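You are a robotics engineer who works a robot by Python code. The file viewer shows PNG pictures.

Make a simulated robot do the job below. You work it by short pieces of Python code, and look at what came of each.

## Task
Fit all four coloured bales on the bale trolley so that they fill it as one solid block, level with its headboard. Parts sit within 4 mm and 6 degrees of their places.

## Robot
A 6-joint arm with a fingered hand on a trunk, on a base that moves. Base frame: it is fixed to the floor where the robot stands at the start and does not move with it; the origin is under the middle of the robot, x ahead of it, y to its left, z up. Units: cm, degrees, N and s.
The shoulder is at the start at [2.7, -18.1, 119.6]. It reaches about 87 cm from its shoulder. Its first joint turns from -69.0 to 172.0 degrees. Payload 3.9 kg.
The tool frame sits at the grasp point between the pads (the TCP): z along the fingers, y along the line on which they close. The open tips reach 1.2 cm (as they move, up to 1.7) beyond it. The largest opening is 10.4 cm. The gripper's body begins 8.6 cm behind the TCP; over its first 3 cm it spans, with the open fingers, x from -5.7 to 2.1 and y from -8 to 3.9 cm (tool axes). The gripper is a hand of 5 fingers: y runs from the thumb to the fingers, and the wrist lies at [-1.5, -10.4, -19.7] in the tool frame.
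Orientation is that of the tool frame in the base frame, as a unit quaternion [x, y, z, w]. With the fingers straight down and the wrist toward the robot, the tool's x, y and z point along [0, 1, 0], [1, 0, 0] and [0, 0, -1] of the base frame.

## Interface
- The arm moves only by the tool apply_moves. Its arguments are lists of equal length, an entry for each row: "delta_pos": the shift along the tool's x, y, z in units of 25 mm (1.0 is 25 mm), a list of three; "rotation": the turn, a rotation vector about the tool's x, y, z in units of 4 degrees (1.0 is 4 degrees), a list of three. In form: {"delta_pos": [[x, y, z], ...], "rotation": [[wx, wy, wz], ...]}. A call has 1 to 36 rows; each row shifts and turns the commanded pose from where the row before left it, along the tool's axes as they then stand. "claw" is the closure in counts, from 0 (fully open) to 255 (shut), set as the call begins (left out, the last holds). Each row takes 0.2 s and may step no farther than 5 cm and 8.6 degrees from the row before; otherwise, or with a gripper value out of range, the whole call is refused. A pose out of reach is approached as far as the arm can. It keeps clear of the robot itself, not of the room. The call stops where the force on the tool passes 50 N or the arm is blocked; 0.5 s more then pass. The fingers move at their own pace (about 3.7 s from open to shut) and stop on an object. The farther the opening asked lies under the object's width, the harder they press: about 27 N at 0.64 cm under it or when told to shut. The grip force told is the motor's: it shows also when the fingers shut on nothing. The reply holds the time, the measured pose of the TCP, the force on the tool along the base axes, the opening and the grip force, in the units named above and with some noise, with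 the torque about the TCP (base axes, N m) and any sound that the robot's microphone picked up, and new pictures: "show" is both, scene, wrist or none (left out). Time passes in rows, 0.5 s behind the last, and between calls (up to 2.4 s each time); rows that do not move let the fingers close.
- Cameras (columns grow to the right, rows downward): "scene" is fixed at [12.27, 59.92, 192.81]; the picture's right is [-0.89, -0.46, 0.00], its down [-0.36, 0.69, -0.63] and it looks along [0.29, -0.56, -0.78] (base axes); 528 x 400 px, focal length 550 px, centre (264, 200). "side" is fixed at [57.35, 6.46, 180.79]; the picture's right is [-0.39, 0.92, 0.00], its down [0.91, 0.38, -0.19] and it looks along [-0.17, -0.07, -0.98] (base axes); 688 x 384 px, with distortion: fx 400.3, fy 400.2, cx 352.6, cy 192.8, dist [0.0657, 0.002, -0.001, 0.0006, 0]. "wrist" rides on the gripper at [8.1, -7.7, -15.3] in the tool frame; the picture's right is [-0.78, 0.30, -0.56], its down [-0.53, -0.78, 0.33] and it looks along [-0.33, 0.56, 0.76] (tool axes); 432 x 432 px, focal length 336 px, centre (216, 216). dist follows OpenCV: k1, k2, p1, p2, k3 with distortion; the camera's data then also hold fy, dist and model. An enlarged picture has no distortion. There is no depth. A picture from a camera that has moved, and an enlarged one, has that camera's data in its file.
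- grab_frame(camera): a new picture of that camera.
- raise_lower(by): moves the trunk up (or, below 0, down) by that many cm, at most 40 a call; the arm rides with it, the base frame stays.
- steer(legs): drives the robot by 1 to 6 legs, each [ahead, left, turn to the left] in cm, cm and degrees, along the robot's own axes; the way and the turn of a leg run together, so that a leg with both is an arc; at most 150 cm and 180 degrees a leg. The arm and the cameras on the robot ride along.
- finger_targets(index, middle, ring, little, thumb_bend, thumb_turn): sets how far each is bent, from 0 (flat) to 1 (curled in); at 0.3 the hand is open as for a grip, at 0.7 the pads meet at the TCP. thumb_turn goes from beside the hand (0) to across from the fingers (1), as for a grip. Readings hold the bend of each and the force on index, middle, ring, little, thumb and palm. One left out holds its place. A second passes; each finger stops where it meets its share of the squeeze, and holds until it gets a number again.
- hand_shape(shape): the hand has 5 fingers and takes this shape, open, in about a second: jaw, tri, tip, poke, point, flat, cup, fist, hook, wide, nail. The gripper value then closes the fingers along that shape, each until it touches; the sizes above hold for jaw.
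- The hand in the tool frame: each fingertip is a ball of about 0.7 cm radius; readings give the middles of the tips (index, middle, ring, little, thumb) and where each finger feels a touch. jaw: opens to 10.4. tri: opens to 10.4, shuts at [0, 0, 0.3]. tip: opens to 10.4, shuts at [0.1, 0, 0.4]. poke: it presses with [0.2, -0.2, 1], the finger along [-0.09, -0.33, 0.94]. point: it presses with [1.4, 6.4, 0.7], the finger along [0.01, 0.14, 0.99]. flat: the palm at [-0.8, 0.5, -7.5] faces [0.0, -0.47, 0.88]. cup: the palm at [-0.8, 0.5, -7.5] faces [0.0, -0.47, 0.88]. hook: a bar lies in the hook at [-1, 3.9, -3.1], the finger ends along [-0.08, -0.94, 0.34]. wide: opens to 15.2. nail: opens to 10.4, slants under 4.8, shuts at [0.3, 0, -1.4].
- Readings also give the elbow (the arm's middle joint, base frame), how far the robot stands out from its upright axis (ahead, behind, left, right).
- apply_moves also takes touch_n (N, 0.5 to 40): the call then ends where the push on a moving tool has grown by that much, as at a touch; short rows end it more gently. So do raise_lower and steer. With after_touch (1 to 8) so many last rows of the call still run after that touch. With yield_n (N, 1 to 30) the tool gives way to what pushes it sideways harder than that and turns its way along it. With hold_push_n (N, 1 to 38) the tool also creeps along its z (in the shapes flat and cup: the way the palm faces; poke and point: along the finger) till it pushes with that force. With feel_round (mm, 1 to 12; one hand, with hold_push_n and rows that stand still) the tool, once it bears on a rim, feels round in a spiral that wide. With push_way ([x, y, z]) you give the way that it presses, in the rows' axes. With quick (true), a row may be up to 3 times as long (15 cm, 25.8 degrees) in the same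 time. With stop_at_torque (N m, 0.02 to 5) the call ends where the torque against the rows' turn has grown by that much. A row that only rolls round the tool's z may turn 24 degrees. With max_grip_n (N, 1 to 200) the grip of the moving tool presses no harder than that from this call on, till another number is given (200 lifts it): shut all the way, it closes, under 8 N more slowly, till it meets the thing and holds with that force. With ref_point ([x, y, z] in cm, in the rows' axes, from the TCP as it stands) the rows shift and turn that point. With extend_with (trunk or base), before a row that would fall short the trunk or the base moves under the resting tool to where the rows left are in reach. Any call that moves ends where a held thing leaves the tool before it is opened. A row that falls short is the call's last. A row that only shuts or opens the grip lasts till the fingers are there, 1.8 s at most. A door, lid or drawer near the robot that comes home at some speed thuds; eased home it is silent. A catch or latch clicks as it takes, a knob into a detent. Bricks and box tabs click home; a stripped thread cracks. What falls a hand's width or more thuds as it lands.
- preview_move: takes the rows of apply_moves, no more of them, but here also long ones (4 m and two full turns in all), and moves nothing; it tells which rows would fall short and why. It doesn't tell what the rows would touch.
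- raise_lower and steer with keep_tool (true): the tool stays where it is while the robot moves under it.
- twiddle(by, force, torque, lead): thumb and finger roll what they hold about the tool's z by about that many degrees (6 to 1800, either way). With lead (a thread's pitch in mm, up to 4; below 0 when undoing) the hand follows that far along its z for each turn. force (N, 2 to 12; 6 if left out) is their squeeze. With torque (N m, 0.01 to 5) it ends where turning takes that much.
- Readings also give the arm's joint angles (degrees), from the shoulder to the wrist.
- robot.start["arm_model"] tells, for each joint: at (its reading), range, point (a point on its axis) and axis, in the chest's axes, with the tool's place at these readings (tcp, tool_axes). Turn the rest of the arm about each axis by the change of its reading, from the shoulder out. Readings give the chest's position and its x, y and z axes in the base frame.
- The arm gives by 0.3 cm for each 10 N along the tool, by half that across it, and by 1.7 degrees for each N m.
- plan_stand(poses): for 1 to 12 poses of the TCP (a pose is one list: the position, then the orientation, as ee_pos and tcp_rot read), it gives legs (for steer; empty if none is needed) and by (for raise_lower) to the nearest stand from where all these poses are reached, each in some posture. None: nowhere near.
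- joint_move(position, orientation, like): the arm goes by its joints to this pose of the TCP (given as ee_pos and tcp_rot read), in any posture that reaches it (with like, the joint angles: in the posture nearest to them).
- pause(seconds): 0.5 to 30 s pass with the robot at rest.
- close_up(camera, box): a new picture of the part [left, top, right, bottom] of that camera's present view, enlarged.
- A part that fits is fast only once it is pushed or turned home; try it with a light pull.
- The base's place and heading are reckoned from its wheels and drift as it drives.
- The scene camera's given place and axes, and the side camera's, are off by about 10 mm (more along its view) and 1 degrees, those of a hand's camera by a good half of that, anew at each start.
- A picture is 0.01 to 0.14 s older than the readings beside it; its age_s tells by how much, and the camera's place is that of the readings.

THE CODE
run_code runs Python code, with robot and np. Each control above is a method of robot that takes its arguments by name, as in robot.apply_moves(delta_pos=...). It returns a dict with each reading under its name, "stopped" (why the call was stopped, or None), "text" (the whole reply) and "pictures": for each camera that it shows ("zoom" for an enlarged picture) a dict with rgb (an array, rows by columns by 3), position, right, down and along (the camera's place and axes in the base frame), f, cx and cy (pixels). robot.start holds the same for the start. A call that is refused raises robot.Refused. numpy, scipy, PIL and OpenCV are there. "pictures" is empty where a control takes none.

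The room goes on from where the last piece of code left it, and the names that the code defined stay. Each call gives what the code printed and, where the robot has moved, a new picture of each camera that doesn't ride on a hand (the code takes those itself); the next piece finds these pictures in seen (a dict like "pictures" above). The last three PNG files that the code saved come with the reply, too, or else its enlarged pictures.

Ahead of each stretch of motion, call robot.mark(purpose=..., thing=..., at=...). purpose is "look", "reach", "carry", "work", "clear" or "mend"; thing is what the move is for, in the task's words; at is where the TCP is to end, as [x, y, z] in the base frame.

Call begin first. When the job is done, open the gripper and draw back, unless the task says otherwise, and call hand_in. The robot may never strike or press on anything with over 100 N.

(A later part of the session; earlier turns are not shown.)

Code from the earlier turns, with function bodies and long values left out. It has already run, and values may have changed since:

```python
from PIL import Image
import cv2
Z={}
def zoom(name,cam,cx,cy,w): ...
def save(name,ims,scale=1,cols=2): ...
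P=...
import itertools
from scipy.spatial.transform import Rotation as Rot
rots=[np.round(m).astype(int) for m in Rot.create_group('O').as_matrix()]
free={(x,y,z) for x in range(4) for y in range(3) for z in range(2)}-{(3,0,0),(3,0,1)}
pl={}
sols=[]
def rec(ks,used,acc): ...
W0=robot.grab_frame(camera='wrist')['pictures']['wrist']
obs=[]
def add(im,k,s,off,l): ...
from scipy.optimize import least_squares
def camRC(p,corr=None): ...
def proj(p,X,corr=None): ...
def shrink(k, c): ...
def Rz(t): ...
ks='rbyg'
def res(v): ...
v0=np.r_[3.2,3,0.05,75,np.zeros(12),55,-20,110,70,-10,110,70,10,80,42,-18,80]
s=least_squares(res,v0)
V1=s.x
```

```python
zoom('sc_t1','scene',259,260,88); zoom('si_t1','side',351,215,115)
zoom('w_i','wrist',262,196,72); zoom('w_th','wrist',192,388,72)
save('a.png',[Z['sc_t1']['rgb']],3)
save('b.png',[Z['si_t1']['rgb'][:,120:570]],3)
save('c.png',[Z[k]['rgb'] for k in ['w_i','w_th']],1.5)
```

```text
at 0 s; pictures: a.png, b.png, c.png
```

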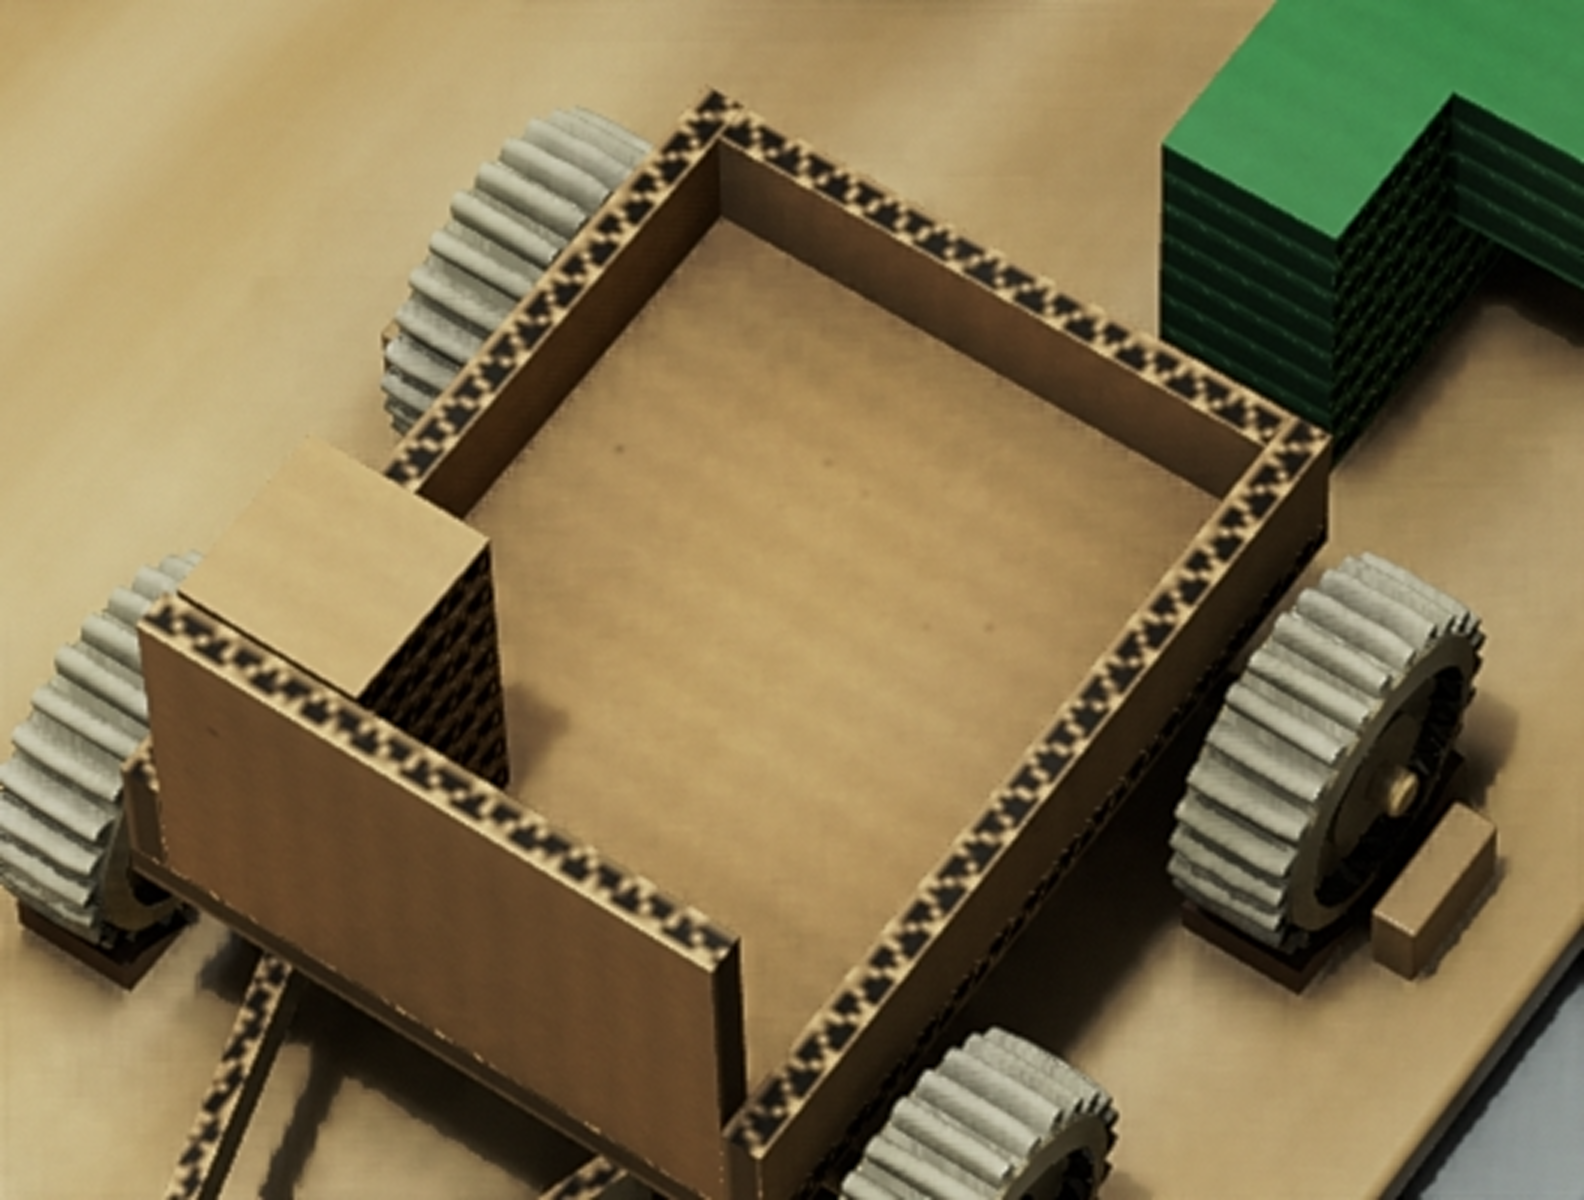

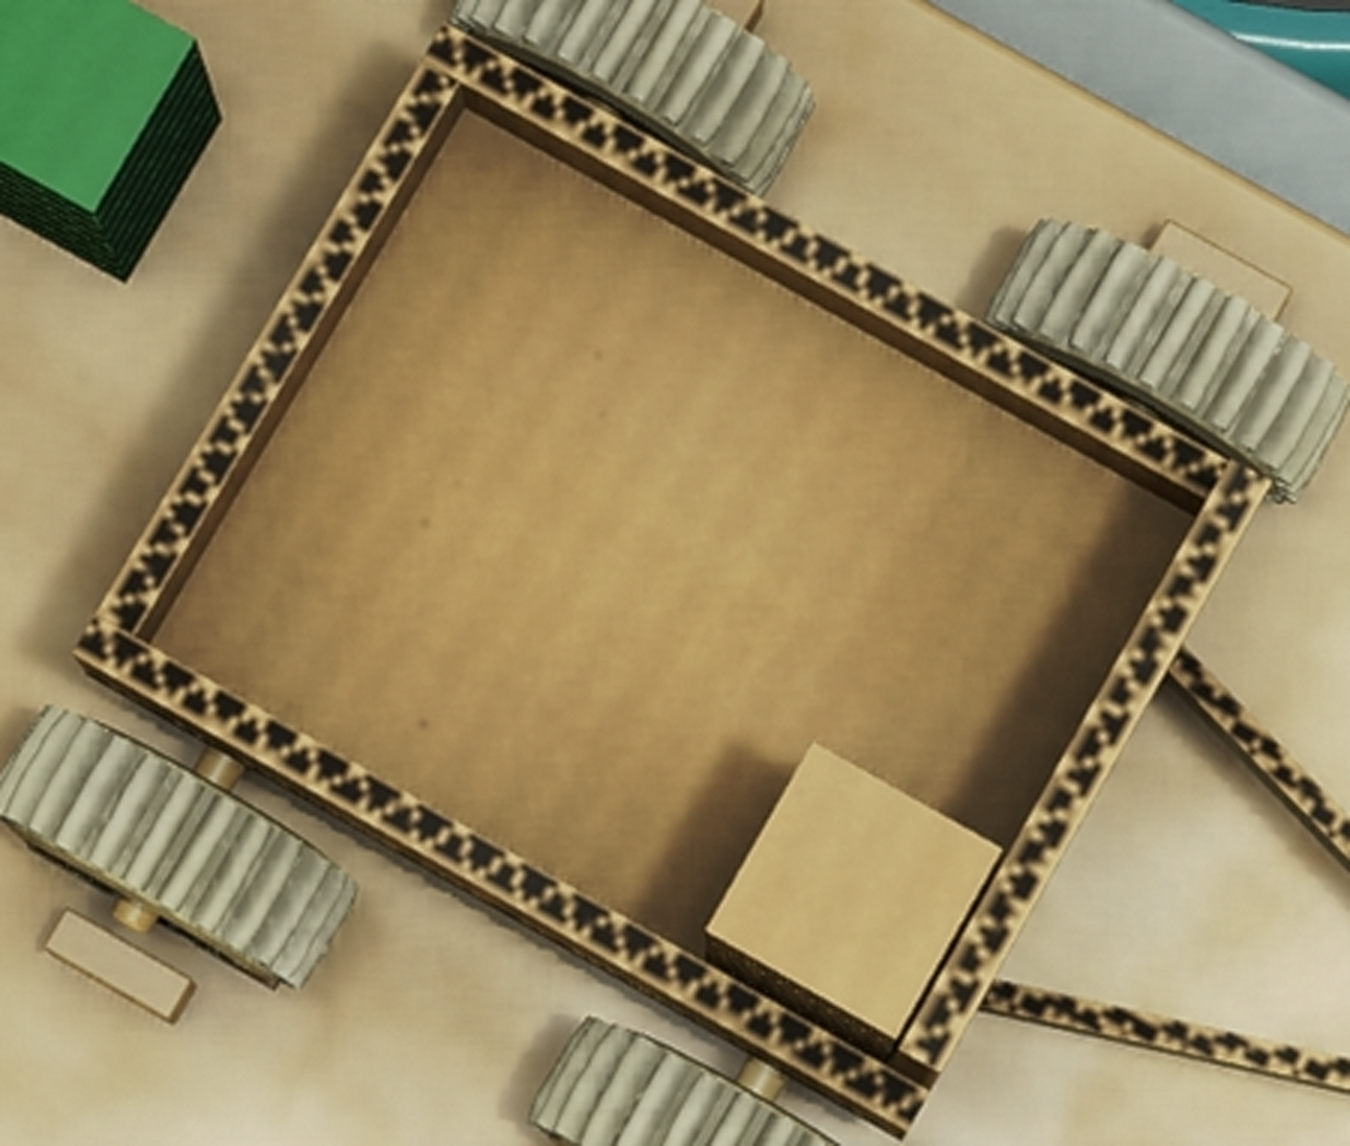

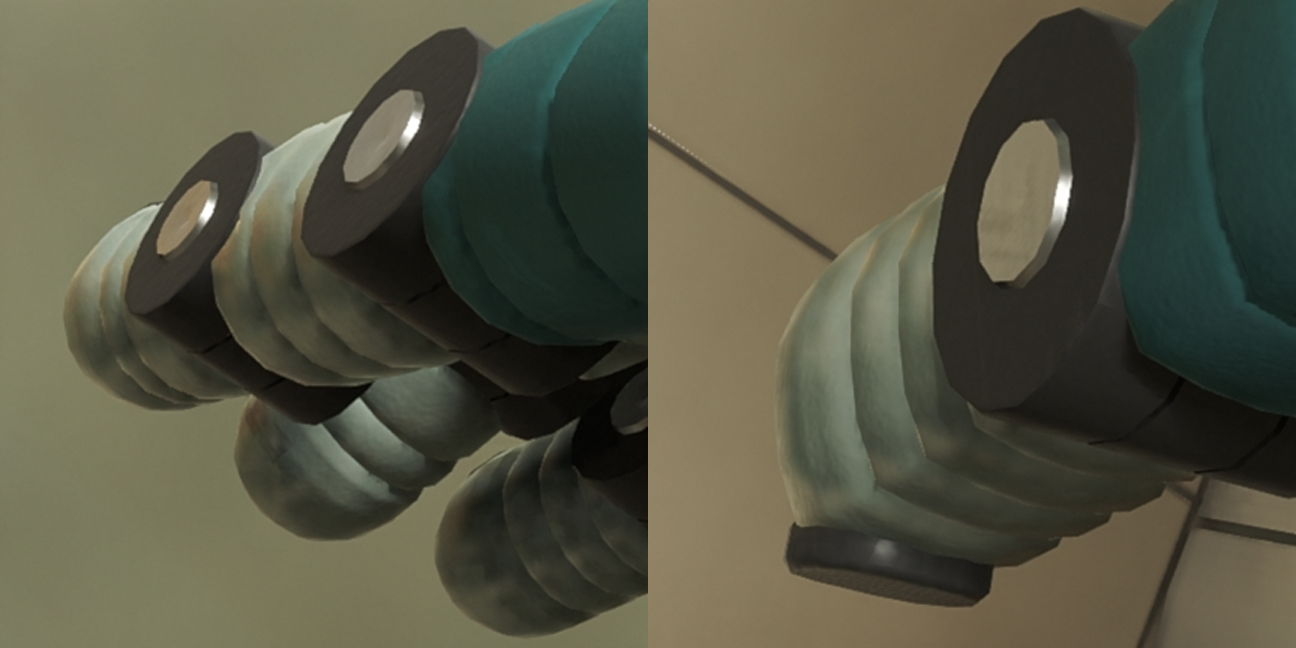

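```python
add('w_r','r',1.5,(0,0),[((3,0,1),(148,157)),((3,2,1),(80,409)),((2,2,1),(245,456)),((3,2,0),(61,481)),((2,2,0),(219,523)),((2,0,2),(341,129)),((1,0,2),(493,183)),((1,1,2),(471,303)),((2,1,2),(313,251)),((0,0,1),(598,309)),((0,1,1),(580,422)),((0,1,0),(543,485))])
add('w_b','b',1.5,(648,0),[((2,0,2),(951,79)),((0,0,2),(1221,214)),((0,2,2),(1176,393)),((1,2,2),(1041,330)),((1,1,2),(1066,236)),((2,1,2),(922,168)),((0,2,1),(1147,480))])
add('w_g','g',1.5,(0,648),[((0,0,2),(278,990)),((0,1,2),(126,1131)),((0,1,1),(108,1200))])
tobs=[]
def addt(im,s,off,l):
    for c,p in l: tobs.append((im,c,((np.array(p)-off)+0.5)/s))
addt('sc_t1',3,(0,0),[(('i',0,0,'r'),(719,140)),(('i',0,0,'f'),(721,216)),(('o',0,0,'r'),(712,87)),(('i',0,3,'r'),(1264,447)),(('o',0,3,'r'),(1333,436)),(('c',3,0,'t'),(307,435)),(('c',3,1,'t'),(489,541)),(('c',4,1,'t'),(358,697)),(('c',4,0,'t'),(177,591)),(('c',3,1,'f'),(509,779)),(('i',4,3,'h'),(740,937)),(('h',4,3,'h'),(713,970)),(('h',4,0,'h'),(139,626)),(('o',4,3,'r'),(759,1160))])
addt('si_t1',3,(-360,0),[(('i',0,0,'r'),(133,634)),(('o',0,0,'r'),(75,655)),(('i',0,3,'r'),(461,83)),(('o',0,3,'r'),(443,25)),(('i',0,3,'f'),(468,107)),(('c',3,0,'t'),(707,931)),(('c',3,1,'t'),(815,742)),(('c',4,1,'t'),(1001,849)),(('c',4,0,'t'),(895,1039)),(('i',4,0,'h'),(897,1051)),(('h',4,0,'h'),(938,1073)),(('h',4,3,'h'),(1271,482)),(('i',4,3,'h'),(1231,459)),(('o',4,0,'r'),(903,1131))])
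def tipsW(r): return np.array(r['ee_pos'])+Rot.from_quat(r['tcp_rot']).apply(np.array(r['fingertips']))
T0=np.array(robot.start['ee_pos'])+Rot.from_quat(robot.start['tcp_rot']).apply(np.array([[0.58,5.85,.3],[-1.07,5.9,.44],[-2.8,5.98,-.02],[-4.3,5.7,-1.86],[-.02,-5.97,.2]]))
fobs=[('w_i',T0[0],np.array([160,312])/1.5,6),('w_i',T0[1],np.array([331,446])/1.5,6),('w_i',T0[2],np.array([530,541])/1.5,6),('w_th',T0[4],np.array([925-648,410])/1.5,18),
('sc_h',T0[0],np.array([256,565])/2,2.5),('sc_h',T0[4],np.array([685,688])/2,2.5),('si_h',T0[0],np.array([738,674])/2,2.5),('si_h',T0[4],np.array([913,287])/2,2.5),('si_h',T0[1],np.array([680,658])/2,2.5)]
def tpt(c,a,g,cl,w,hr,ht,hh):
    kind,X,Y,zz=c
    z={'f':0,'r':hr,'t':ht,'h':hh}[zz]
    if kind=='c': return np.array([X*a+(g if X==3 else -g),Y*a+(g if Y==0 else -g),z])
    sx=-1 if X==0 else 1; sy=-1 if Y==0 else 1
    return np.array([X*a+sx*(cl+(w if kind in'oh' else 0)),Y*a+sy*(cl+(w if kind=='o' else 0)),z])
def cc(v,im): return {'sc':v[4:10],'si':v[10:16],'w_':v[28:34]}[im[:2]]
def res(v):
    a,h,g,z0=v[:4]; out=[]
    for im,k,c,p in obs:
        x,y,t=v[16+3*ks.index(k):][:3]
        l=np.r_[np.array(c[:2])*a+g*shrink(k,c),c[2]*h]
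        out+=list((proj(Z[im],Rz(t)@l+[x,y,z0],cc(v,im))[0]-p)/0.6)
    for im,c,p in tobs:
        out+=list((proj(Z[im],Rz(v[37])@tpt(c,a,*v[38:44])+v[34:37],cc(v,im))[0]-p)/0.6)
    for im,X,p,sg in fobs: out+=list((proj(Z[im],X,cc(v,im))[0]-p)/sg)
    return np.r_[out,v[4:16]/np.array([.6,.6,1.2,.6,.6,.6]*2),v[28:34]/np.array([.35,.35,.6,.35,.35,.35])]
s=least_squares(res,np.r_[V1,np.zeros(6),51,-6,86,83,.05,.1,.6,1.5,5.6,5.6],loss='soft_l1',f_scale=2)
v=V2=s.x; sd=np.sqrt(np.diag(np.linalg.inv(s.jac.T@s.jac)))
print(v[:4],v[4:10],v[10:16],v[28:34],v[16:28].reshape(4,3),v[34:38],v[38:],np.std(s.fun),sep='\n'); print(sd); print(s.fun[-36:-18])
```

```text
[ 2.802  2.771  0.049 81.204]
[-0.039  0.338  0.792  0.392  0.601 -0.684]
[ 0.211  0.603  0.618  0.205 -0.231 -0.501]
[-0.539  0.192  0.269 -0.345  0.242  0.406]
[[ 57.391 -17.804 111.124]
 [ 70.212  -6.544 110.537]
 [ 68.352  10.163  84.679]
 [ 43.778 -15.203  83.059]]
[49.744 -4.086 85.452 82.553]
[0.055 0.046 0.582 1.73  5.503 5.522]
0.9455180000373693
[0.017 0.019 0.003 0.241 0.356 0.193 0.682 0.067 0.139 0.168 0.247 0.198 0.414 0.1   0.119 0.209 0.154 0.104 0.222 0.234 0.176 0.223 0.249 0.251 0.234 0.093
 0.088 0.229 0.063 0.066 0.123 0.133 0.118 0.17  0.137 0.147 0.217 0.217 0.006 0.008 0.01  0.039 0.053 0.056]
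[ 0.04   0.347 -1.388 -0.306  0.21  -0.043  0.272 -0.479 -0.16   0.304  0.422 -0.365 -0.195  0.243 -0.878 -0.369  0.344 -0.267]
at 0 s; pictures: none, as the robot has not moved
```

```python
A=2.8
AM=robot.start['arm_model']
def Rtool(psi):
    c,s_=np.cos(np.radians(psi)),np.sin(np.radians(psi))
    return np.array([[-s_,c,0],[c,s_,0],[0,0,-1]]).T
def fk(q,rd,full=False):
    R=np.eye(3); t=np.zeros(3); pts=[]
    for i in range(7):
        ax=np.array(AM['axis'][i]); p=np.array(AM['point'][i]); pts.append(R@p+t)
        if not ax.any(): continue
        Ri=Rot.from_rotvec(ax/np.linalg.norm(ax)*np.radians(q[i]-AM['at'][i])).as_matrix()
        t=t+R@(p-Ri@p); R=R@Ri
    Cx=np.array(rd['chest axes']).T; c=np.array(rd['chest position'])
    out=(Cx@(R@np.array(AM['tcp'])+t)+c, Cx@R@np.array(AM['tool_axes']).T)
    return out+(np.array(pts)@Cx.T+c,) if full else out
idx=[0,1,3,4,5,6]; lo=np.array(AM['range'])[idx,0]; hi=np.array(AM['range'])[idx,1]
def ik(p,R,q0,rd):
    def f(x):
        q=np.zeros(7); q[idx]=x; pp,RR=fk(q,rd)
        return np.r_[pp-p,20*Rot.from_matrix(RR@R.T).as_rotvec()]
    s=least_squares(f,np.clip(np.array(q0)[idx],lo+.1,hi-.1),bounds=(lo,hi),max_nfev=60); q=np.zeros(7); q[idx]=s.x
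    return q,np.linalg.norm(s.fun)
print(fk(robot.start['joint angles'],robot.start))
pose0={k:(np.r_[V2[16+3*i:18+3*i],V2[3]],V2[18+3*i]) for i,k in enumerate(ks)}
TO,TT=V2[34:37],V2[37]
goalL={'r':((1,1),0),'b':((4,3),180),'y':((0,3),-90),'g':((0,0),0)}
def goal(k): return TO+Rz(TT)@np.r_[np.array(goalL[k][0])*A,0],TT+goalL[k][1]
G=[('r',(1.5,.5),-90),('r',(1.5,.5),-180),('b',(1.5,.5),-90),('b',(1,.5),-180),('y',(1,.5),0),('y',(1.5,.5),-90),('g',(1.5,1),-90)]
PS=[]
for k,c,d in G:
    q=robot.start['joint angles']; pp=[]
    for o,t in (pose0[k],goal(k)):
        p=o+Rz(t)@np.r_[np.array(c)*A,5.2]; q,e=ik(p,Rtool(t+d),q,robot.start)
        print(k,d,p,round(t+d,1),q.round(0),round(e,2)); pp.append(list(p)+list(Rot.from_matrix(Rtool(t+d)).as_quat()))
        pp.append(list(p+[0,0,11 if len(pp)<2 else 7])+list(Rot.from_matrix(Rtool(t+d)).as_quat()))
    PS.append(pp); print('   ',robot.plan_stand(poses=pp)['text'])
```

```text
(array([ 34.449, -28.057, 112.157]), array([[ 0.   ,  1.   , -0.   ],
       [ 1.   , -0.   , -0.003],
       [-0.003, -0.   , -1.   ]]))
r -90 [ 54.571 -14.391  86.404] 21.1 [  23.   18.    0.  107. -154.   84. -172.] 7.71
r -90 [46.487  3.399 90.652] -7.4 [  19.   -5.    0.  117. -164.   96. -172.] 9.74
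    legs: [[-7.5, 0.0, 0.0], [0.0, 0.0, 15.0]]
by: 0.0
r -180 [ 54.571 -14.391  86.404] -68.9 [  30.   18.    0.  101. -164.  107. -114.] 12.06
r -180 [46.487  3.399 90.652] -97.4 [  25.   -1.    0.  105. -164.  115.  -80.] 20.2
    legs: [[0.0, 30.0, 0.0], [0.0, 0.0, 15.0]]
by: -10.0
b -90 [67.427 -3.103 86.404] 20.5 [  46.   -1.    0.   67. -164.   73. -172.] 10.39
b -90 [43.711  3.762 90.652] 172.6 [  35.   -1.    0.  108.  -81.  115. -172.] 44.49
    legs: [[0.0, 7.5, 0.0], [0.0, 0.0, 30.0]]
by: 0.0
b -180 [67.918 -4.414 86.404] -69.5 [  54.    5.    0.   52. -164.   83. -120.] 16.66
b -180 [43.892  5.15  90.652] 82.6 [  30.    2.    0.  116. -128.  115. -172.] 22.84
    legs: [[7.5, 7.5, 0.0], [0.0, 0.0, 15.0]]
by: 0.0
y 0 [67.218 13.08  86.404] 84.7 [  66.  -17.    0.   33. -164.   70. -172.] 28.1
y 0 [44.373 -1.972 90.652] -7.4 [  17.    2.    0.  125. -164.  101. -169.] 7.37
    legs: [[0.0, 7.5, 0.0], [0.0, 0.0, 30.0]]
by: -20.0
y -90 [67.348 14.474 86.404] -5.3 [  76.  -14.    0.    2. -164.   40. -172.] 9.29
y -90 [45.761 -2.154 90.652] -97.4 [  81.   -7.    0.    2. -164.  115.  -61.] 21.77
    legs: [[0.0, 15.0, 0.0], [0.0, 0.0, 30.0]]
by: 0.0
g -90 [ 41.506 -10.695  86.404] -6.9 [   8.   14.    0.  130. -164.   97. -165.] 3.39
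g -90 [47.512  0.441 90.652] -7.4 [  21.   -2.    0.  117. -164.   97. -171.] 8.45
    legs: [[-15.0, 15.0, 0.0]]
by: 0.0
at 0 s; pictures: scene, side
```

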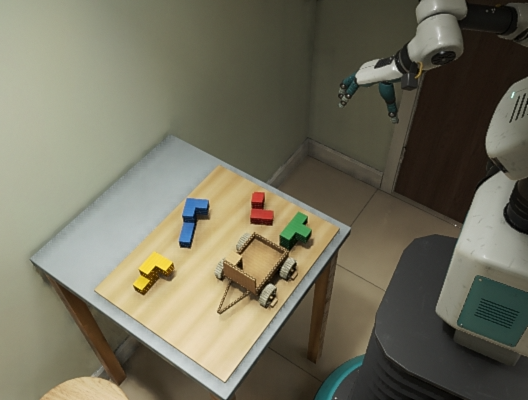

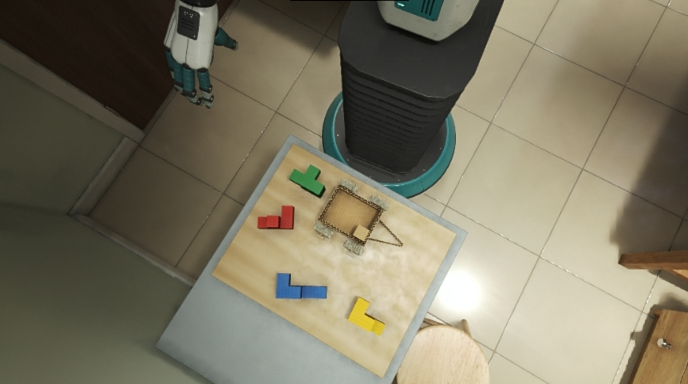

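```python
def ray(p,uv,corr):
    R,C=camRC(p,corr); x=np.array([(uv[0]-p['cx'])/p['f'],(uv[1]-p['cy'])/p['f']])
    if 'dist' in p: x=cv2.undistortPoints(x.reshape(1,1,2),np.eye(3),np.array(p['dist'])).ravel()
    return C,R.T@np.r_[x,1]
def onz(p,uv,z,corr):
    C,d=ray(p,uv,corr); return C+d*(z-C[2])/d[2]
def tri(l):
    M=np.zeros((3,3));b=np.zeros(3)
    for C,d in l:
        d=d/np.linalg.norm(d);N=np.eye(3)-np.outer(d,d);M+=N;b+=N@C
    return np.linalg.solve(M,b)
S0=robot.start['pictures']
for uv in [(290,136),(467,232),(157,345)]: print('table',onz(S0['side'],uv,80.8,V2[10:16]))
for uv in [(75,212),(195,285),(140,140)]: print('wall',onz(S0['side'],uv,0,V2[10:16]))
AX=np.array(AM['axis'])[idx]; AX/=np.linalg.norm(AX,axis=1)[:,None]; PT=np.array(AM['point'])[idx]; Q0=np.array(AM['at'])[idx]
TA=Rot.from_matrix(np.array(AM['tool_axes']).T).as_matrix()
def fkb(q):
    n=len(q);R=np.tile(np.eye(3),(n,1,1));t=np.zeros((n,3));ps=[];ax=[]
    for i in range(6):
        ps.append(R@PT[i]+t);ax.append(R@AX[i])
        Ri=Rot.from_rotvec(np.radians(q[:,i]-Q0[i])[:,None]*AX[i]).as_matrix()
        t=t+np.einsum('nij,nj->ni',R,PT[i]-Ri@PT[i]);R=R@Ri
    return R@np.array(AM['tcp'])+t,R@TA,np.stack(ps,1),np.stack(ax,1)
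def ikb(p,R,q,it=40):
    q=q.copy()
    for _ in range(it):
        pp,RR,ps,ax=fkb(q)
        e=np.c_[p-pp,20*Rot.from_matrix(R@RR.transpose(0,2,1)).as_rotvec()]
        J=np.concatenate([np.cross(ax,pp[:,None]-ps),20*ax],2).transpose(0,2,1)
        d=np.degrees(np.linalg.solve(J.transpose(0,2,1)@J+.5*np.eye(6),(J.transpose(0,2,1)@e[...,None]))[...,0])
        q+=d*np.minimum(1,20/(np.abs(d).max(1,keepdims=True)+1e-9)); q[:,2]=np.maximum(q[:,2],2)
    return q,np.linalg.norm(e,axis=1)
CX0=np.array(robot.start['chest axes']).T; C0=np.array(robot.start['chest position'])
def tochest(p,R,st):
    Rb=Rot.from_euler('z',st[:,2:3],degrees=True).as_matrix(); c=Rb@C0+np.c_[st[:,:2],st[:,3]]; Cx=Rb@CX0
    return np.einsum('nji,nj->ni',Cx,p-c),Cx.transpose(0,2,1)@R
ST=np.array(list(itertools.product([-8,-4,0,4],[0,7,14,21,28],[0,10,20,30,40],[-20,-10,0,10])),float)
def pathof(k,c,d,wrap=0):
    (o,t),(o2,t2)=pose0[k],goal(k); t2+=wrap
    p=o+Rz(t)@np.r_[np.array(c)*A,5.2];p2=o2+Rz(t2)@np.r_[np.array(c)*A,5.2]
    return [(p,t+d)]+[(np.r_[(p+(p2-p)*u)[:2],98],t+d+(t2-t)*u) for u in np.linspace(0,1,9)]+[(p2,t2+d)]
def evalpath(path,ST):
    q=np.tile([30,20,90,0,-80,0.],(len(ST),1)); m=np.full(len(ST),99.);qs=[]
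    for i,(p,psi) in enumerate(path):
        q,e=ikb(*tochest(p,Rtool(psi),ST),q,30 if i==0 else 10)
        if i==0: q[:,3:]=(q[:,3:]+180)%360-180
        mm=np.minimum(q-lo,hi-q).min(1); mm=np.minimum(mm,np.abs(q[:,4])-8); mm=np.minimum(mm,q[:,2]-25); mm[e>.2]=-99; m=np.minimum(m,mm);qs.append(q)
    return m,np.stack(qs,1)
G=[('r',(1.5,.5),-90,0),('r',(1.5,.5),-180,0),('b',(1.5,.5),-90,0),('b',(1,.5),-180,0),('y',(1,.5),0,0),('y',(1.5,.5),-90,0),('g',(1.5,1),-90,0)]
E=[evalpath(pathof(*g),ST) for g in G]; M=np.array([e[0] for e in E]).T
print(M.max(0))
sc=M[:,[0,3,4,6]].min(1)
for i in np.argsort(-sc)[:25]: print(ST[i],M[i].round(0))
zoom('sc_body','scene',400,290,250); zoom('si_body','side',400,125,400)
save('a.png',[Z['sc_body']['rgb'],Z['si_body']['rgb']],1.2)
```

```text
table [ 32.511 -20.724  80.8  ]
table [38.601 29.73  80.8  ]
table [ 90.325 -28.232  80.8  ]
wall [  80.362 -115.509    0.   ]
wall [ 89.495 -53.469   0.   ]
wall [  40.247 -105.612    0.   ]
[21.721  2.638 -8.231 17.154  5.983 -0.321 23.832]
[ 4. 14. 10. 10.] [ -6.  -5. -50.   1.   6.  -6.  -4.]
[ 0.  0. 20.  0.] [-19. -20. -50. -18. -13. -20. -11.]
[ 4. 14.  0.  0.] [-24. -18. -99. -25.  -9. -16. -12.]
[ 4.  7. 10. 10.] [-26. -14. -44. -10. -16. -12. -16.]
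[  0.   0.  20. -10.] [-19. -28. -50. -28. -13. -28. -26.]
[ 4.  0. 20. 10.] [-28. -11. -44.  -7. -23.  -9. -19.]
[  0.   7.  10. -10.] [-19. -22. -55. -27. -11. -22. -29.]
[ 4.  7. 10.  0.] [-31. -16. -56. -25. -19. -13. -19.]
[ 4.  0. 20.  0.] [-33. -18. -51. -24. -27. -18. -22.]
[  4.  14.   0. -10.] [-23. -17. -60. -28. -16. -15. -33.]
[  4.   7.  10. -10.] [-30. -20. -54. -31. -18. -20. -34.]
[  4.   0.  20. -10.] [-33. -27. -49. -35. -26. -26. -28.]
[  0.   0.  20. -20.] [-29. -35. -46. -32. -21. -33. -38.]
[  4.   0.  10. -20.] [-40. -32. -51. -40. -34. -29. -30.]
[  4.   0.  20. -20.] [-36. -35. -43. -40. -24. -32. -41.]
[  4.  14.   0. -20.] [-29. -24. -53. -32. -29. -24. -45.]
[  4.   7.  10. -20.] [-33. -29. -47. -35. -26. -28. -45.]
[  4.   7.   0. -10.] [-48. -27. -64. -38. -35. -23. -33.]
[4. 7. 0. 0.] [-48. -27. -52. -26. -35. -24. -34.]
[  4.   0.  10. -10.] [-52. -23. -59. -35. -45. -20. -38.]
[ 4.  0. 10.  0.] [-52. -23. -53. -22. -46. -20. -38.]
[ -4.  28.  20. -10.] [-99. -33. -45. -99. -99. -35. -99.]
[  0.  21.  10. -20.] [-33. -28. -49. -20. -39. -29. -99.]
[ 0. 21. 40. 10.] [-99. -99. -99. -99. -99. -99. -99.]
[ 0. 21. 40.  0.] [-99. -99. -99. -99. -99. -99. -99.]
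at 0 s; pictures: a.png
```

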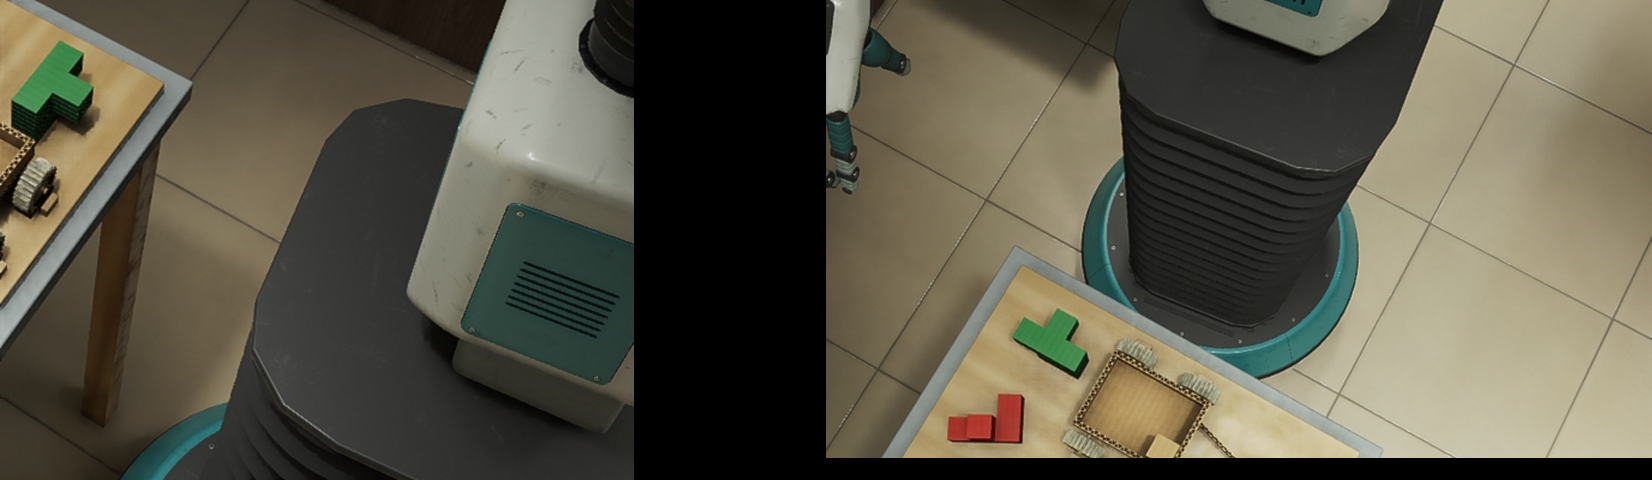

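```python
import time
ST=np.array(list(itertools.product([-12,-8,-4,0,4,8],[0,5,10,15,20,25,30,35],[-20,-10,0,10,20,30,40],[-20,-10,0,7,14])),float)
def evalpath(path,ST,br):
    q=np.tile([30,20,90,0,-80,0.] if br==0 else [30,20,90,-180,80,-180.],(len(ST),1)); qs=[];ok=np.ones(len(ST),bool)
    for i,(p,psi) in enumerate(path):
        q,e=ikb(*tochest(p,Rtool(psi),ST),q,20 if i==0 else 7); ok&=e<.2; qs.append(q)
    qs=np.stack(qs,1); mid=(qs.max(1)+qs.min(1))/2; qs-=(360*np.round(mid/360))[:,None]
    m=np.minimum(qs-lo,hi-qs).min((1,2)); m=np.minimum(m,np.abs(qs[:,:,4]).min(1)-8); m=np.minimum(m,qs[:,:,2].min(1)-20); m[~ok]=-99
    return m,qs
t=time.time()
G=[('r',(1.5,.5),-90,0),('r',(1.5,.5),0,0),('b',(1.5,.5),-90,0),('b',(1,.5),-180,0),('y',(1,.5),0,0),('y',(1.5,.5),-90,0),('g',(1.5,1),-90,0)]
E=[[evalpath(pathof(*g),ST,br) for g in G] for br in (0,1)]
for br in (0,1):
    M=np.array([e[0] for e in E[br]]).T
    print(br,M.max(0),time.time()-t)
    for j in range(len(G)): print(G[j],[(ST[i].tolist(),round(M[i,j])) for i in np.argsort(-M[:,j])[:3]])
    sc=M[:,[0,3,4,6]].min(1)
    for i in np.argsort(-sc)[:10]: print(ST[i],M[i].round(0))
```

```text
0 [29.431 25.275  7.387 23.806  9.694  6.626 39.256] 10.07158350944519
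('r', (1.5, 0.5), -90, 0) [([-12.0, 25.0, 20.0, 14.0], 29), ([-12.0, 20.0, 20.0, 14.0], 27), ([-12.0, 30.0, 20.0, 7.0], 27)]
('r', (1.5, 0.5), 0, 0) [([-8.0, 0.0, 40.0, 14.0], 25), ([-8.0, 5.0, 40.0, 14.0], 24), ([-8.0, 0.0, 40.0, 7.0], 23)]
('b', (1.5, 0.5), -90, 0) [([-4.0, 30.0, 30.0, -10.0], 7), ([-8.0, 25.0, 40.0, 14.0], 4), ([-12.0, 25.0, 40.0, -10.0], 1)]
('b', (1, 0.5), -180, 0) [([8.0, 35.0, 0.0, 14.0], 24), ([4.0, 30.0, 10.0, 14.0], 22), ([8.0, 30.0, 0.0, 14.0], 20)]
('y', (1, 0.5), 0, 0) [([0.0, 5.0, 30.0, 14.0], 10), ([0.0, 0.0, 40.0, 14.0], 9), ([8.0, 30.0, 0.0, 14.0], 7)]
('y', (1.5, 0.5), -90, 0) [([4.0, 35.0, -10.0, 14.0], 7), ([8.0, 35.0, -10.0, 14.0], 5), ([-8.0, 35.0, 30.0, 14.0], 5)]
('g', (1.5, 1), -90, 0) [([-12.0, 35.0, 10.0, 14.0], 39), ([-12.0, 35.0, 0.0, 14.0], 37), ([-12.0, 30.0, 10.0, 14.0], 35)]
[ 4. 15. 10. 14.] [ -1.  -3. -43.   7.   6.  -3.   2.]
[ 8. 20.  0. 14.] [ -5. -10. -42.  -0.   7.  -8.   2.]
[ 4. 20.  0.  7.] [ -3. -16. -50.  -7.   2.  -6.   0.]
[ 0.  5. 20.  7.] [ -8.   1. -47.  -3.   1. -15.  -3.]
[ 8. 15. 10. 14.] [ -8.   2. -46.   8.   3.  -5.  -3.]
[ 4.  5. 20. 14.] [-14.   8. -41.   4.  -5.  -7.  -5.]
[  8.  25. -10.   7.] [ -6. -19. -49. -14.   4. -14.   3.]
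[ 0.  5. 20.  0.] [ -9.  -4. -48. -10.  -1. -22. -15.]
[ 0. 10. 10.  0.] [-12. -16. -55. -16.  -0. -15. -11.]
[  8.  25. -10.   0.] [ -7. -26. -99. -17.  -9. -15.  -9.]
1 [ -2.582  29.402   8.69  -23.707 -12.547   7.346  10.739] 10.073132514953613
('r', (1.5, 0.5), -90, 0) [([8.0, 30.0, -20.0, 14.0], -3), ([0.0, 35.0, -20.0, 0.0], -3), ([4.0, 30.0, -20.0, 7.0], -4)]
('r', (1.5, 0.5), 0, 0) [([4.0, 5.0, 30.0, 14.0], 29), ([4.0, 0.0, 30.0, 14.0], 28), ([-4.0, 0.0, 40.0, 14.0], 27)]
('b', (1.5, 0.5), -90, 0) [([4.0, 35.0, 20.0, 0.0], 9), ([0.0, 30.0, 30.0, 14.0], 4), ([8.0, 35.0, 20.0, 14.0], 3)]
('b', (1, 0.5), -180, 0) [([8.0, 0.0, 40.0, 7.0], -24), ([4.0, 0.0, 40.0, 7.0], -28), ([0.0, 0.0, 40.0, 0.0], -32)]
('y', (1, 0.5), 0, 0) [([8.0, 15.0, -10.0, 0.0], -13), ([8.0, 10.0, 0.0, 7.0], -20), ([4.0, 10.0, 0.0, 0.0], -21)]
('y', (1.5, 0.5), -90, 0) [([4.0, 35.0, 20.0, 14.0], 7), ([-4.0, 30.0, 30.0, 14.0], 7), ([-12.0, 25.0, 40.0, 14.0], 7)]
('g', (1.5, 1), -90, 0) [([-12.0, 25.0, 10.0, 0.0], 11), ([-12.0, 25.0, 10.0, 7.0], 9), ([-8.0, 25.0, 10.0, 14.0], 8)]
[ 0.  5. 20.  0.] [-27.  -4. -42. -52. -46. -25. -14.]
[  8.  25. -10. -20.] [-33. -31. -99. -56. -34. -17. -28.]
[ 4. 10. 10.  0.] [-29. -11. -49. -56. -40. -12. -14.]
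[ 0.  0. 20.  0.] [-51.  -4. -40. -56. -28. -21. -35.]
[ 4.  0. 20.  7.] [-53.   5. -37. -56. -34. -14. -39.]
[  0.  10.  10. -10.] [-28. -20. -52. -57. -36. -20. -23.]
[  0.   5.  20. -10.] [-33. -15. -47. -58. -45. -24. -28.]
[  8.  25. -10.   0.] [-22. -18. -99. -59. -33. -12.   1.]
[  4.  15.   0. -10.] [-27. -24. -58. -59. -31. -11. -24.]
[ 8. 10. 10.  0.] [-36.  -8. -52. -60. -45. -17. -17.]
at 0 s; pictures: none, as the robot has not moved
```

```python
for a_,b_ in [((250,347),(1342,171)),((300,425),(1372,156)),((256,303),(1295,170)),((323,140),(1148,110)),((355,110),(1118,75))]:
    print(tri([ray(Z['sc_body'],np.array(a_)/1.2,V2[4:10]),ray(Z['si_body'],(np.array(b_)-[826,0])/1.2,V2[10:16])]))
ST=np.array(list(itertools.product(range(-8,10,2),range(0,38,2),range(-4,40,3),[6,13])),float)
def path2(k,c,d,wrap=0):
    p=pathof(k,c,d,wrap); return [p[0],(np.r_[p[0][0][:2],95],p[0][1]),p[4],p[6],p[-2],p[-1]]
G=[('r',(1.5,.5),-90,0),('r',(1.5,.5),0,0),('b',(1.5,.5),-90,0),('b',(1,.5),-180,0),('y',(1,.5),0,0),('y',(1.5,.5),-90,0),('g',(1.5,1),-90,0),('r',(1.5,.5),-180,0)]
E=[evalpath(path2(*g),ST,0) for g in G]; M=np.array([e[0] for e in E]).T
for sel in ([0,3,4,6],[0,3,4],[0,3],[3,4],[4,6],[0,6]):
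    sc=M[:,sel].min(1); print(sel)
    for i in np.argsort(-sc)[:5]: print(ST[i],M[i].round(0))
i=np.argmax(M[:,[0,3,4,6]].min(1))
for j in [0,3,4,6]: print(G[j]); print(E[j][1][i].round(0))
```

```text
[16.196 12.254 98.547]
[11.246 14.751 95.006]
[17.082  7.722 96.679]
[17.005 -9.07  96.571]
[ 15.287 -13.044  97.381]
[0, 3, 4, 6]
[ 6. 22.  2. 13.] [  6.  -7. -45.   7.   7.  -1.   6.  -2.]
[ 4. 18.  8. 13.] [  5.  -4. -45.   9.   7.  -4.   5.  -1.]
[ 6. 20.  5. 13.] [  4.  -5. -46.   9.   6.  -2.   4.  -3.]
[ 8. 26. -4. 13.] [ 10. -99. -43.   3.   6.  -3.   7.  -4.]
[ 2. 12. 17. 13.] [  3.   5. -43.  14.   8. -10.   4.  -7.]
[0, 3, 4]
[ 8. 32. -1. 13.] [  9. -99. -46.  22.   8.  -3. -99.   0.]
[ 2. 14. 17. 13.] [  9.   5. -43.  13.   7. -11. -99.  -8.]
[ 4. 20.  8. 13.] [ 11.  -4. -46.  15.   7.  -5. -99.  -2.]
[ 6. 24.  2. 13.] [ 12.  -7. -46.  11.   7.  -1. -99.   1.]
[ 6. 22.  2. 13.] [  6.  -7. -45.   7.   7.  -1.   6.  -2.]
[0, 3]
[ 0. 16. 17. 13.] [ 16.   2. -41.  17. -99. -12. -99.  -9.]
[ 0. 18. 17. 13.] [ 14.   2. -40.  18. -99. -12. -99. -10.]
[ 2. 20. 11. 13.] [ 14.  -2. -44.  18. -99.  -8. -99.  -5.]
[ 0. 14. 20. 13.] [ 14.   7. -39.  15. -99. -14. -99. -11.]
[ 2. 24.  8. 13.] [ 15. -99. -44.  14. -99.  -7. -99.  -4.]
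[3, 4]
[-2.  0. 38. 13.] [-99.  17. -26.  13.  11. -24.   3. -22.]
[ 0.  0. 35. 13.] [-99.  15. -30.  11.  11. -22.   2. -19.]
[ 0.  2. 32. 13.] [-99.  16. -33.  12.  11. -20.   2. -17.]
[ 0.  4. 29. 13.] [-99.  17. -35.  13.  10. -18.   3. -16.]
[ 0.  0. 38. 13.] [-99. -99. -26.   9.   9. -25.   1. -22.]
[4, 6]
[ 8. 24. -4. 13.] [  3.  -9. -43.  -1.   8.  -7.   7.  -7.]
[ 8. 22. -4. 13.] [ -4. -10. -42.  -5.   8. -10.   6. -11.]
[ 8. 26. -4. 13.] [ 10. -99. -43.   3.   6.  -3.   7.  -4.]
[ 6. 22.  2. 13.] [  6.  -7. -45.   7.   7.  -1.   6.  -2.]
[ 6. 20.  2. 13.] [ -0.  -7. -44.   2.   8.  -4.   6.  -6.]
[0, 6]
[-8. 28. 11. 13.] [ 27. -99. -99. -99. -99. -99.  28.  -2.]
[-4. 32.  5. 13.] [ 27. -99. -99. -99. -99.  -1.  27.  -1.]
[-6. 30.  8. 13.] [ 27. -99. -99. -99. -99.  -2.  28.  -1.]
[-8. 28.  8. 13.] [ 27. -99. -99. -99. -99. -99.  29.   0.]
[-2. 34.  2. 13.] [ 26. -99. -99. -99. -99.   0.  27.   0.]
('r', (1.5, 0.5), -90, 0)
[[  6.  35.  96.  46. -62. -18.]
 [  7.  44. 107.  51. -68.  -7.]
 [  4.  33. 124.  31. -81.  11.]
 [  4.  15. 129.  13. -91.   9.]
 [  4. -17. 131. -19. -92.  -3.]
 [ -4. -13. 123. -16. -78.   1.]]
('b', (1, 0.5), -180, 0)
[[  43.   -4.   44.  -40.  -75.   81.]
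 [  44.   -5.   59.  -39.  -88.   72.]
 [  21.   -2.  107.  -10.  -89.   11.]
 [  13.   10.  122.   23.  -95.  -12.]
 [  11.   22.  127.   64. -108.  -45.]
 [   6.   16.  119.   55. -103.  -58.]]
('y', (1, 0.5), 0, 0)
[[  59.   -1.   29.   36.  -80.  -87.]
 [  54.   -2.   55.   36.  -97.  -75.]
 [  27.    3.  104.   30. -100.  -36.]
 [  14.    5.  122.   19.  -97.  -16.]
 [  -2.    4.  137.   -3.  -95.   10.]
 [  -9.    3.  128.   -4.  -78.   10.]]
('g', (1.5, 1), -90, 0)
[[-23.  31. 122.  10. -59.  30.]
 [-31.  58. 135.  15. -61.  55.]
 [-10.  28. 138.  12. -87.  28.]
 [ -2.  11. 136.   3. -93.  15.]
 [  5.  -5. 131. -10. -94.   4.]
 [ -3.  -4. 122.  -9. -79.   6.]]
at 0 s; pictures: none, as the robot has not moved
```

```python
def rows_from(p,R,poses):
    dp=[];dr=[]
    for p2,R2 in poses:
        dp.append((R.T@(p2-p)/2.5).tolist()); dr.append((np.degrees(Rot.from_matrix(R.T@R2).as_rotvec())/4).tolist()); p,R=p2,R2
    return dp,dr
def q7(q): o=np.zeros(7);o[idx]=q;return o
p0,R0=fk(robot.start['joint angles'],robot.start)
for q1,q4 in [(-10,120),(5,120),(20,105),(35,85),(50,55)]:
    qa=np.array([q1,25,q4,-90,76,-140.]); qs=[Q0+(qa-Q0)*u for u in np.linspace(0,1,11)[1:]]+[qa-[0,2*i,0,0,0,0] for i in range(1,24)]
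    dp,dr=rows_from(p0,R0,[fk(q7(q),robot.start) for q in qs])
    r=robot.preview_move(delta_pos=dp,rotation=dr); print(q1,q4,r['text'][:700])
print(r.keys())
```

```text
-10 120 would fall short: row 23, 24, 25, 26, 27, 28, 29, 30, 31, 32, 33 (row 23: the arm would meet the robot's body; short by 0.8 cm and 2.0 degrees; no clear posture reaches the last pose from here; it does with the base 0.0 cm ahead and 10.0 to the left; it does with the tool turned by [-27.0, -13.0, 4.0] degrees about the base axes; with extend_with the robot looks for a place from which the rows are in reach)
fingertips at the last pose, as now bent (base frame): [[35.8, 8.3, 110.8], [35.3, 9.2, 109.5], [34.8, 9.8, 107.9], [34.6, 9.0, 105.6], [25.2, 3.4, 111.7]]
5 120 would fall short: row 25, 26, 27, 28, 29, 30, 31, 32, 33 (row 25: the arm would meet the robot's body; short by 0.4 cm and 1.0 degrees; the last pose is in reach with the trunk moved by -20.0 cm; with extend_with the robot looks for a place from which the rows are in reach)
fingertips at the last pose, as now bent (base frame): [[37.0, 8.3, 119.6], [36.8, 9.2, 118.2], [36.8, 9.8, 116.5], [37.2, 9.0, 114.3], [26.5, 3.4, 117.8]]
20 105 would fall short: row 28, 29, 30, 31, 32, 33 (row 28: the arm would meet the robot's body; short by 0.6 cm and 1.0 degrees; the last pose is in reach with the trunk moved by -25.0 cm; with extend_with the robot looks for a place from which the rows are in reach)
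fingertips at the last pose, as now bent (base frame): [[42.9, 11.5, 121.9], [42.6, 12.4, 120.5], [42.6, 12.9, 118.9], [43.1, 12.1, 116.6], [32.9, 5.6, 120.0]]
35 85 would fall short: row 30, 31, 32, 33 (row 30: the arm would meet the robot's body; short by 0.3 cm and 1.0 degrees; the last pose is in reach with the trunk moved by -25.0 cm; with extend_with the robot looks for a place from which the rows are in reach)
fingertips at the last pose, as now bent (base frame): [[49.5, 16.2, 123.0], [49.0, 17.0, 121.6], [48.8, 17.4, 119.9], [49.3, 16.6, 117.7], [40.1, 9.2, 122.0]]
50 55 would fall short: row 32, 33 (row 32: the arm would meet the robot's body; short by 0.3 cm and 0.0 degrees; the last pose is in reach with the trunk moved by 15.0 cm; with extend_with the robot looks for a place from which the rows are in reach)
fingertips at the last pose, as now bent (base frame): [[56.9, 23.1, 119.1], [56.1, 23.7, 117.7], [55.4, 23.8, 116.1], [55.5, 22.8, 113.9], [48.8, 14.9, 121.0]]
dict_keys(['stopped', 'text', 'would fall short', 'fingertips at the last pose, as now bent (base frame)', 'pictures'])
at 0 s; pictures: scene, side
```

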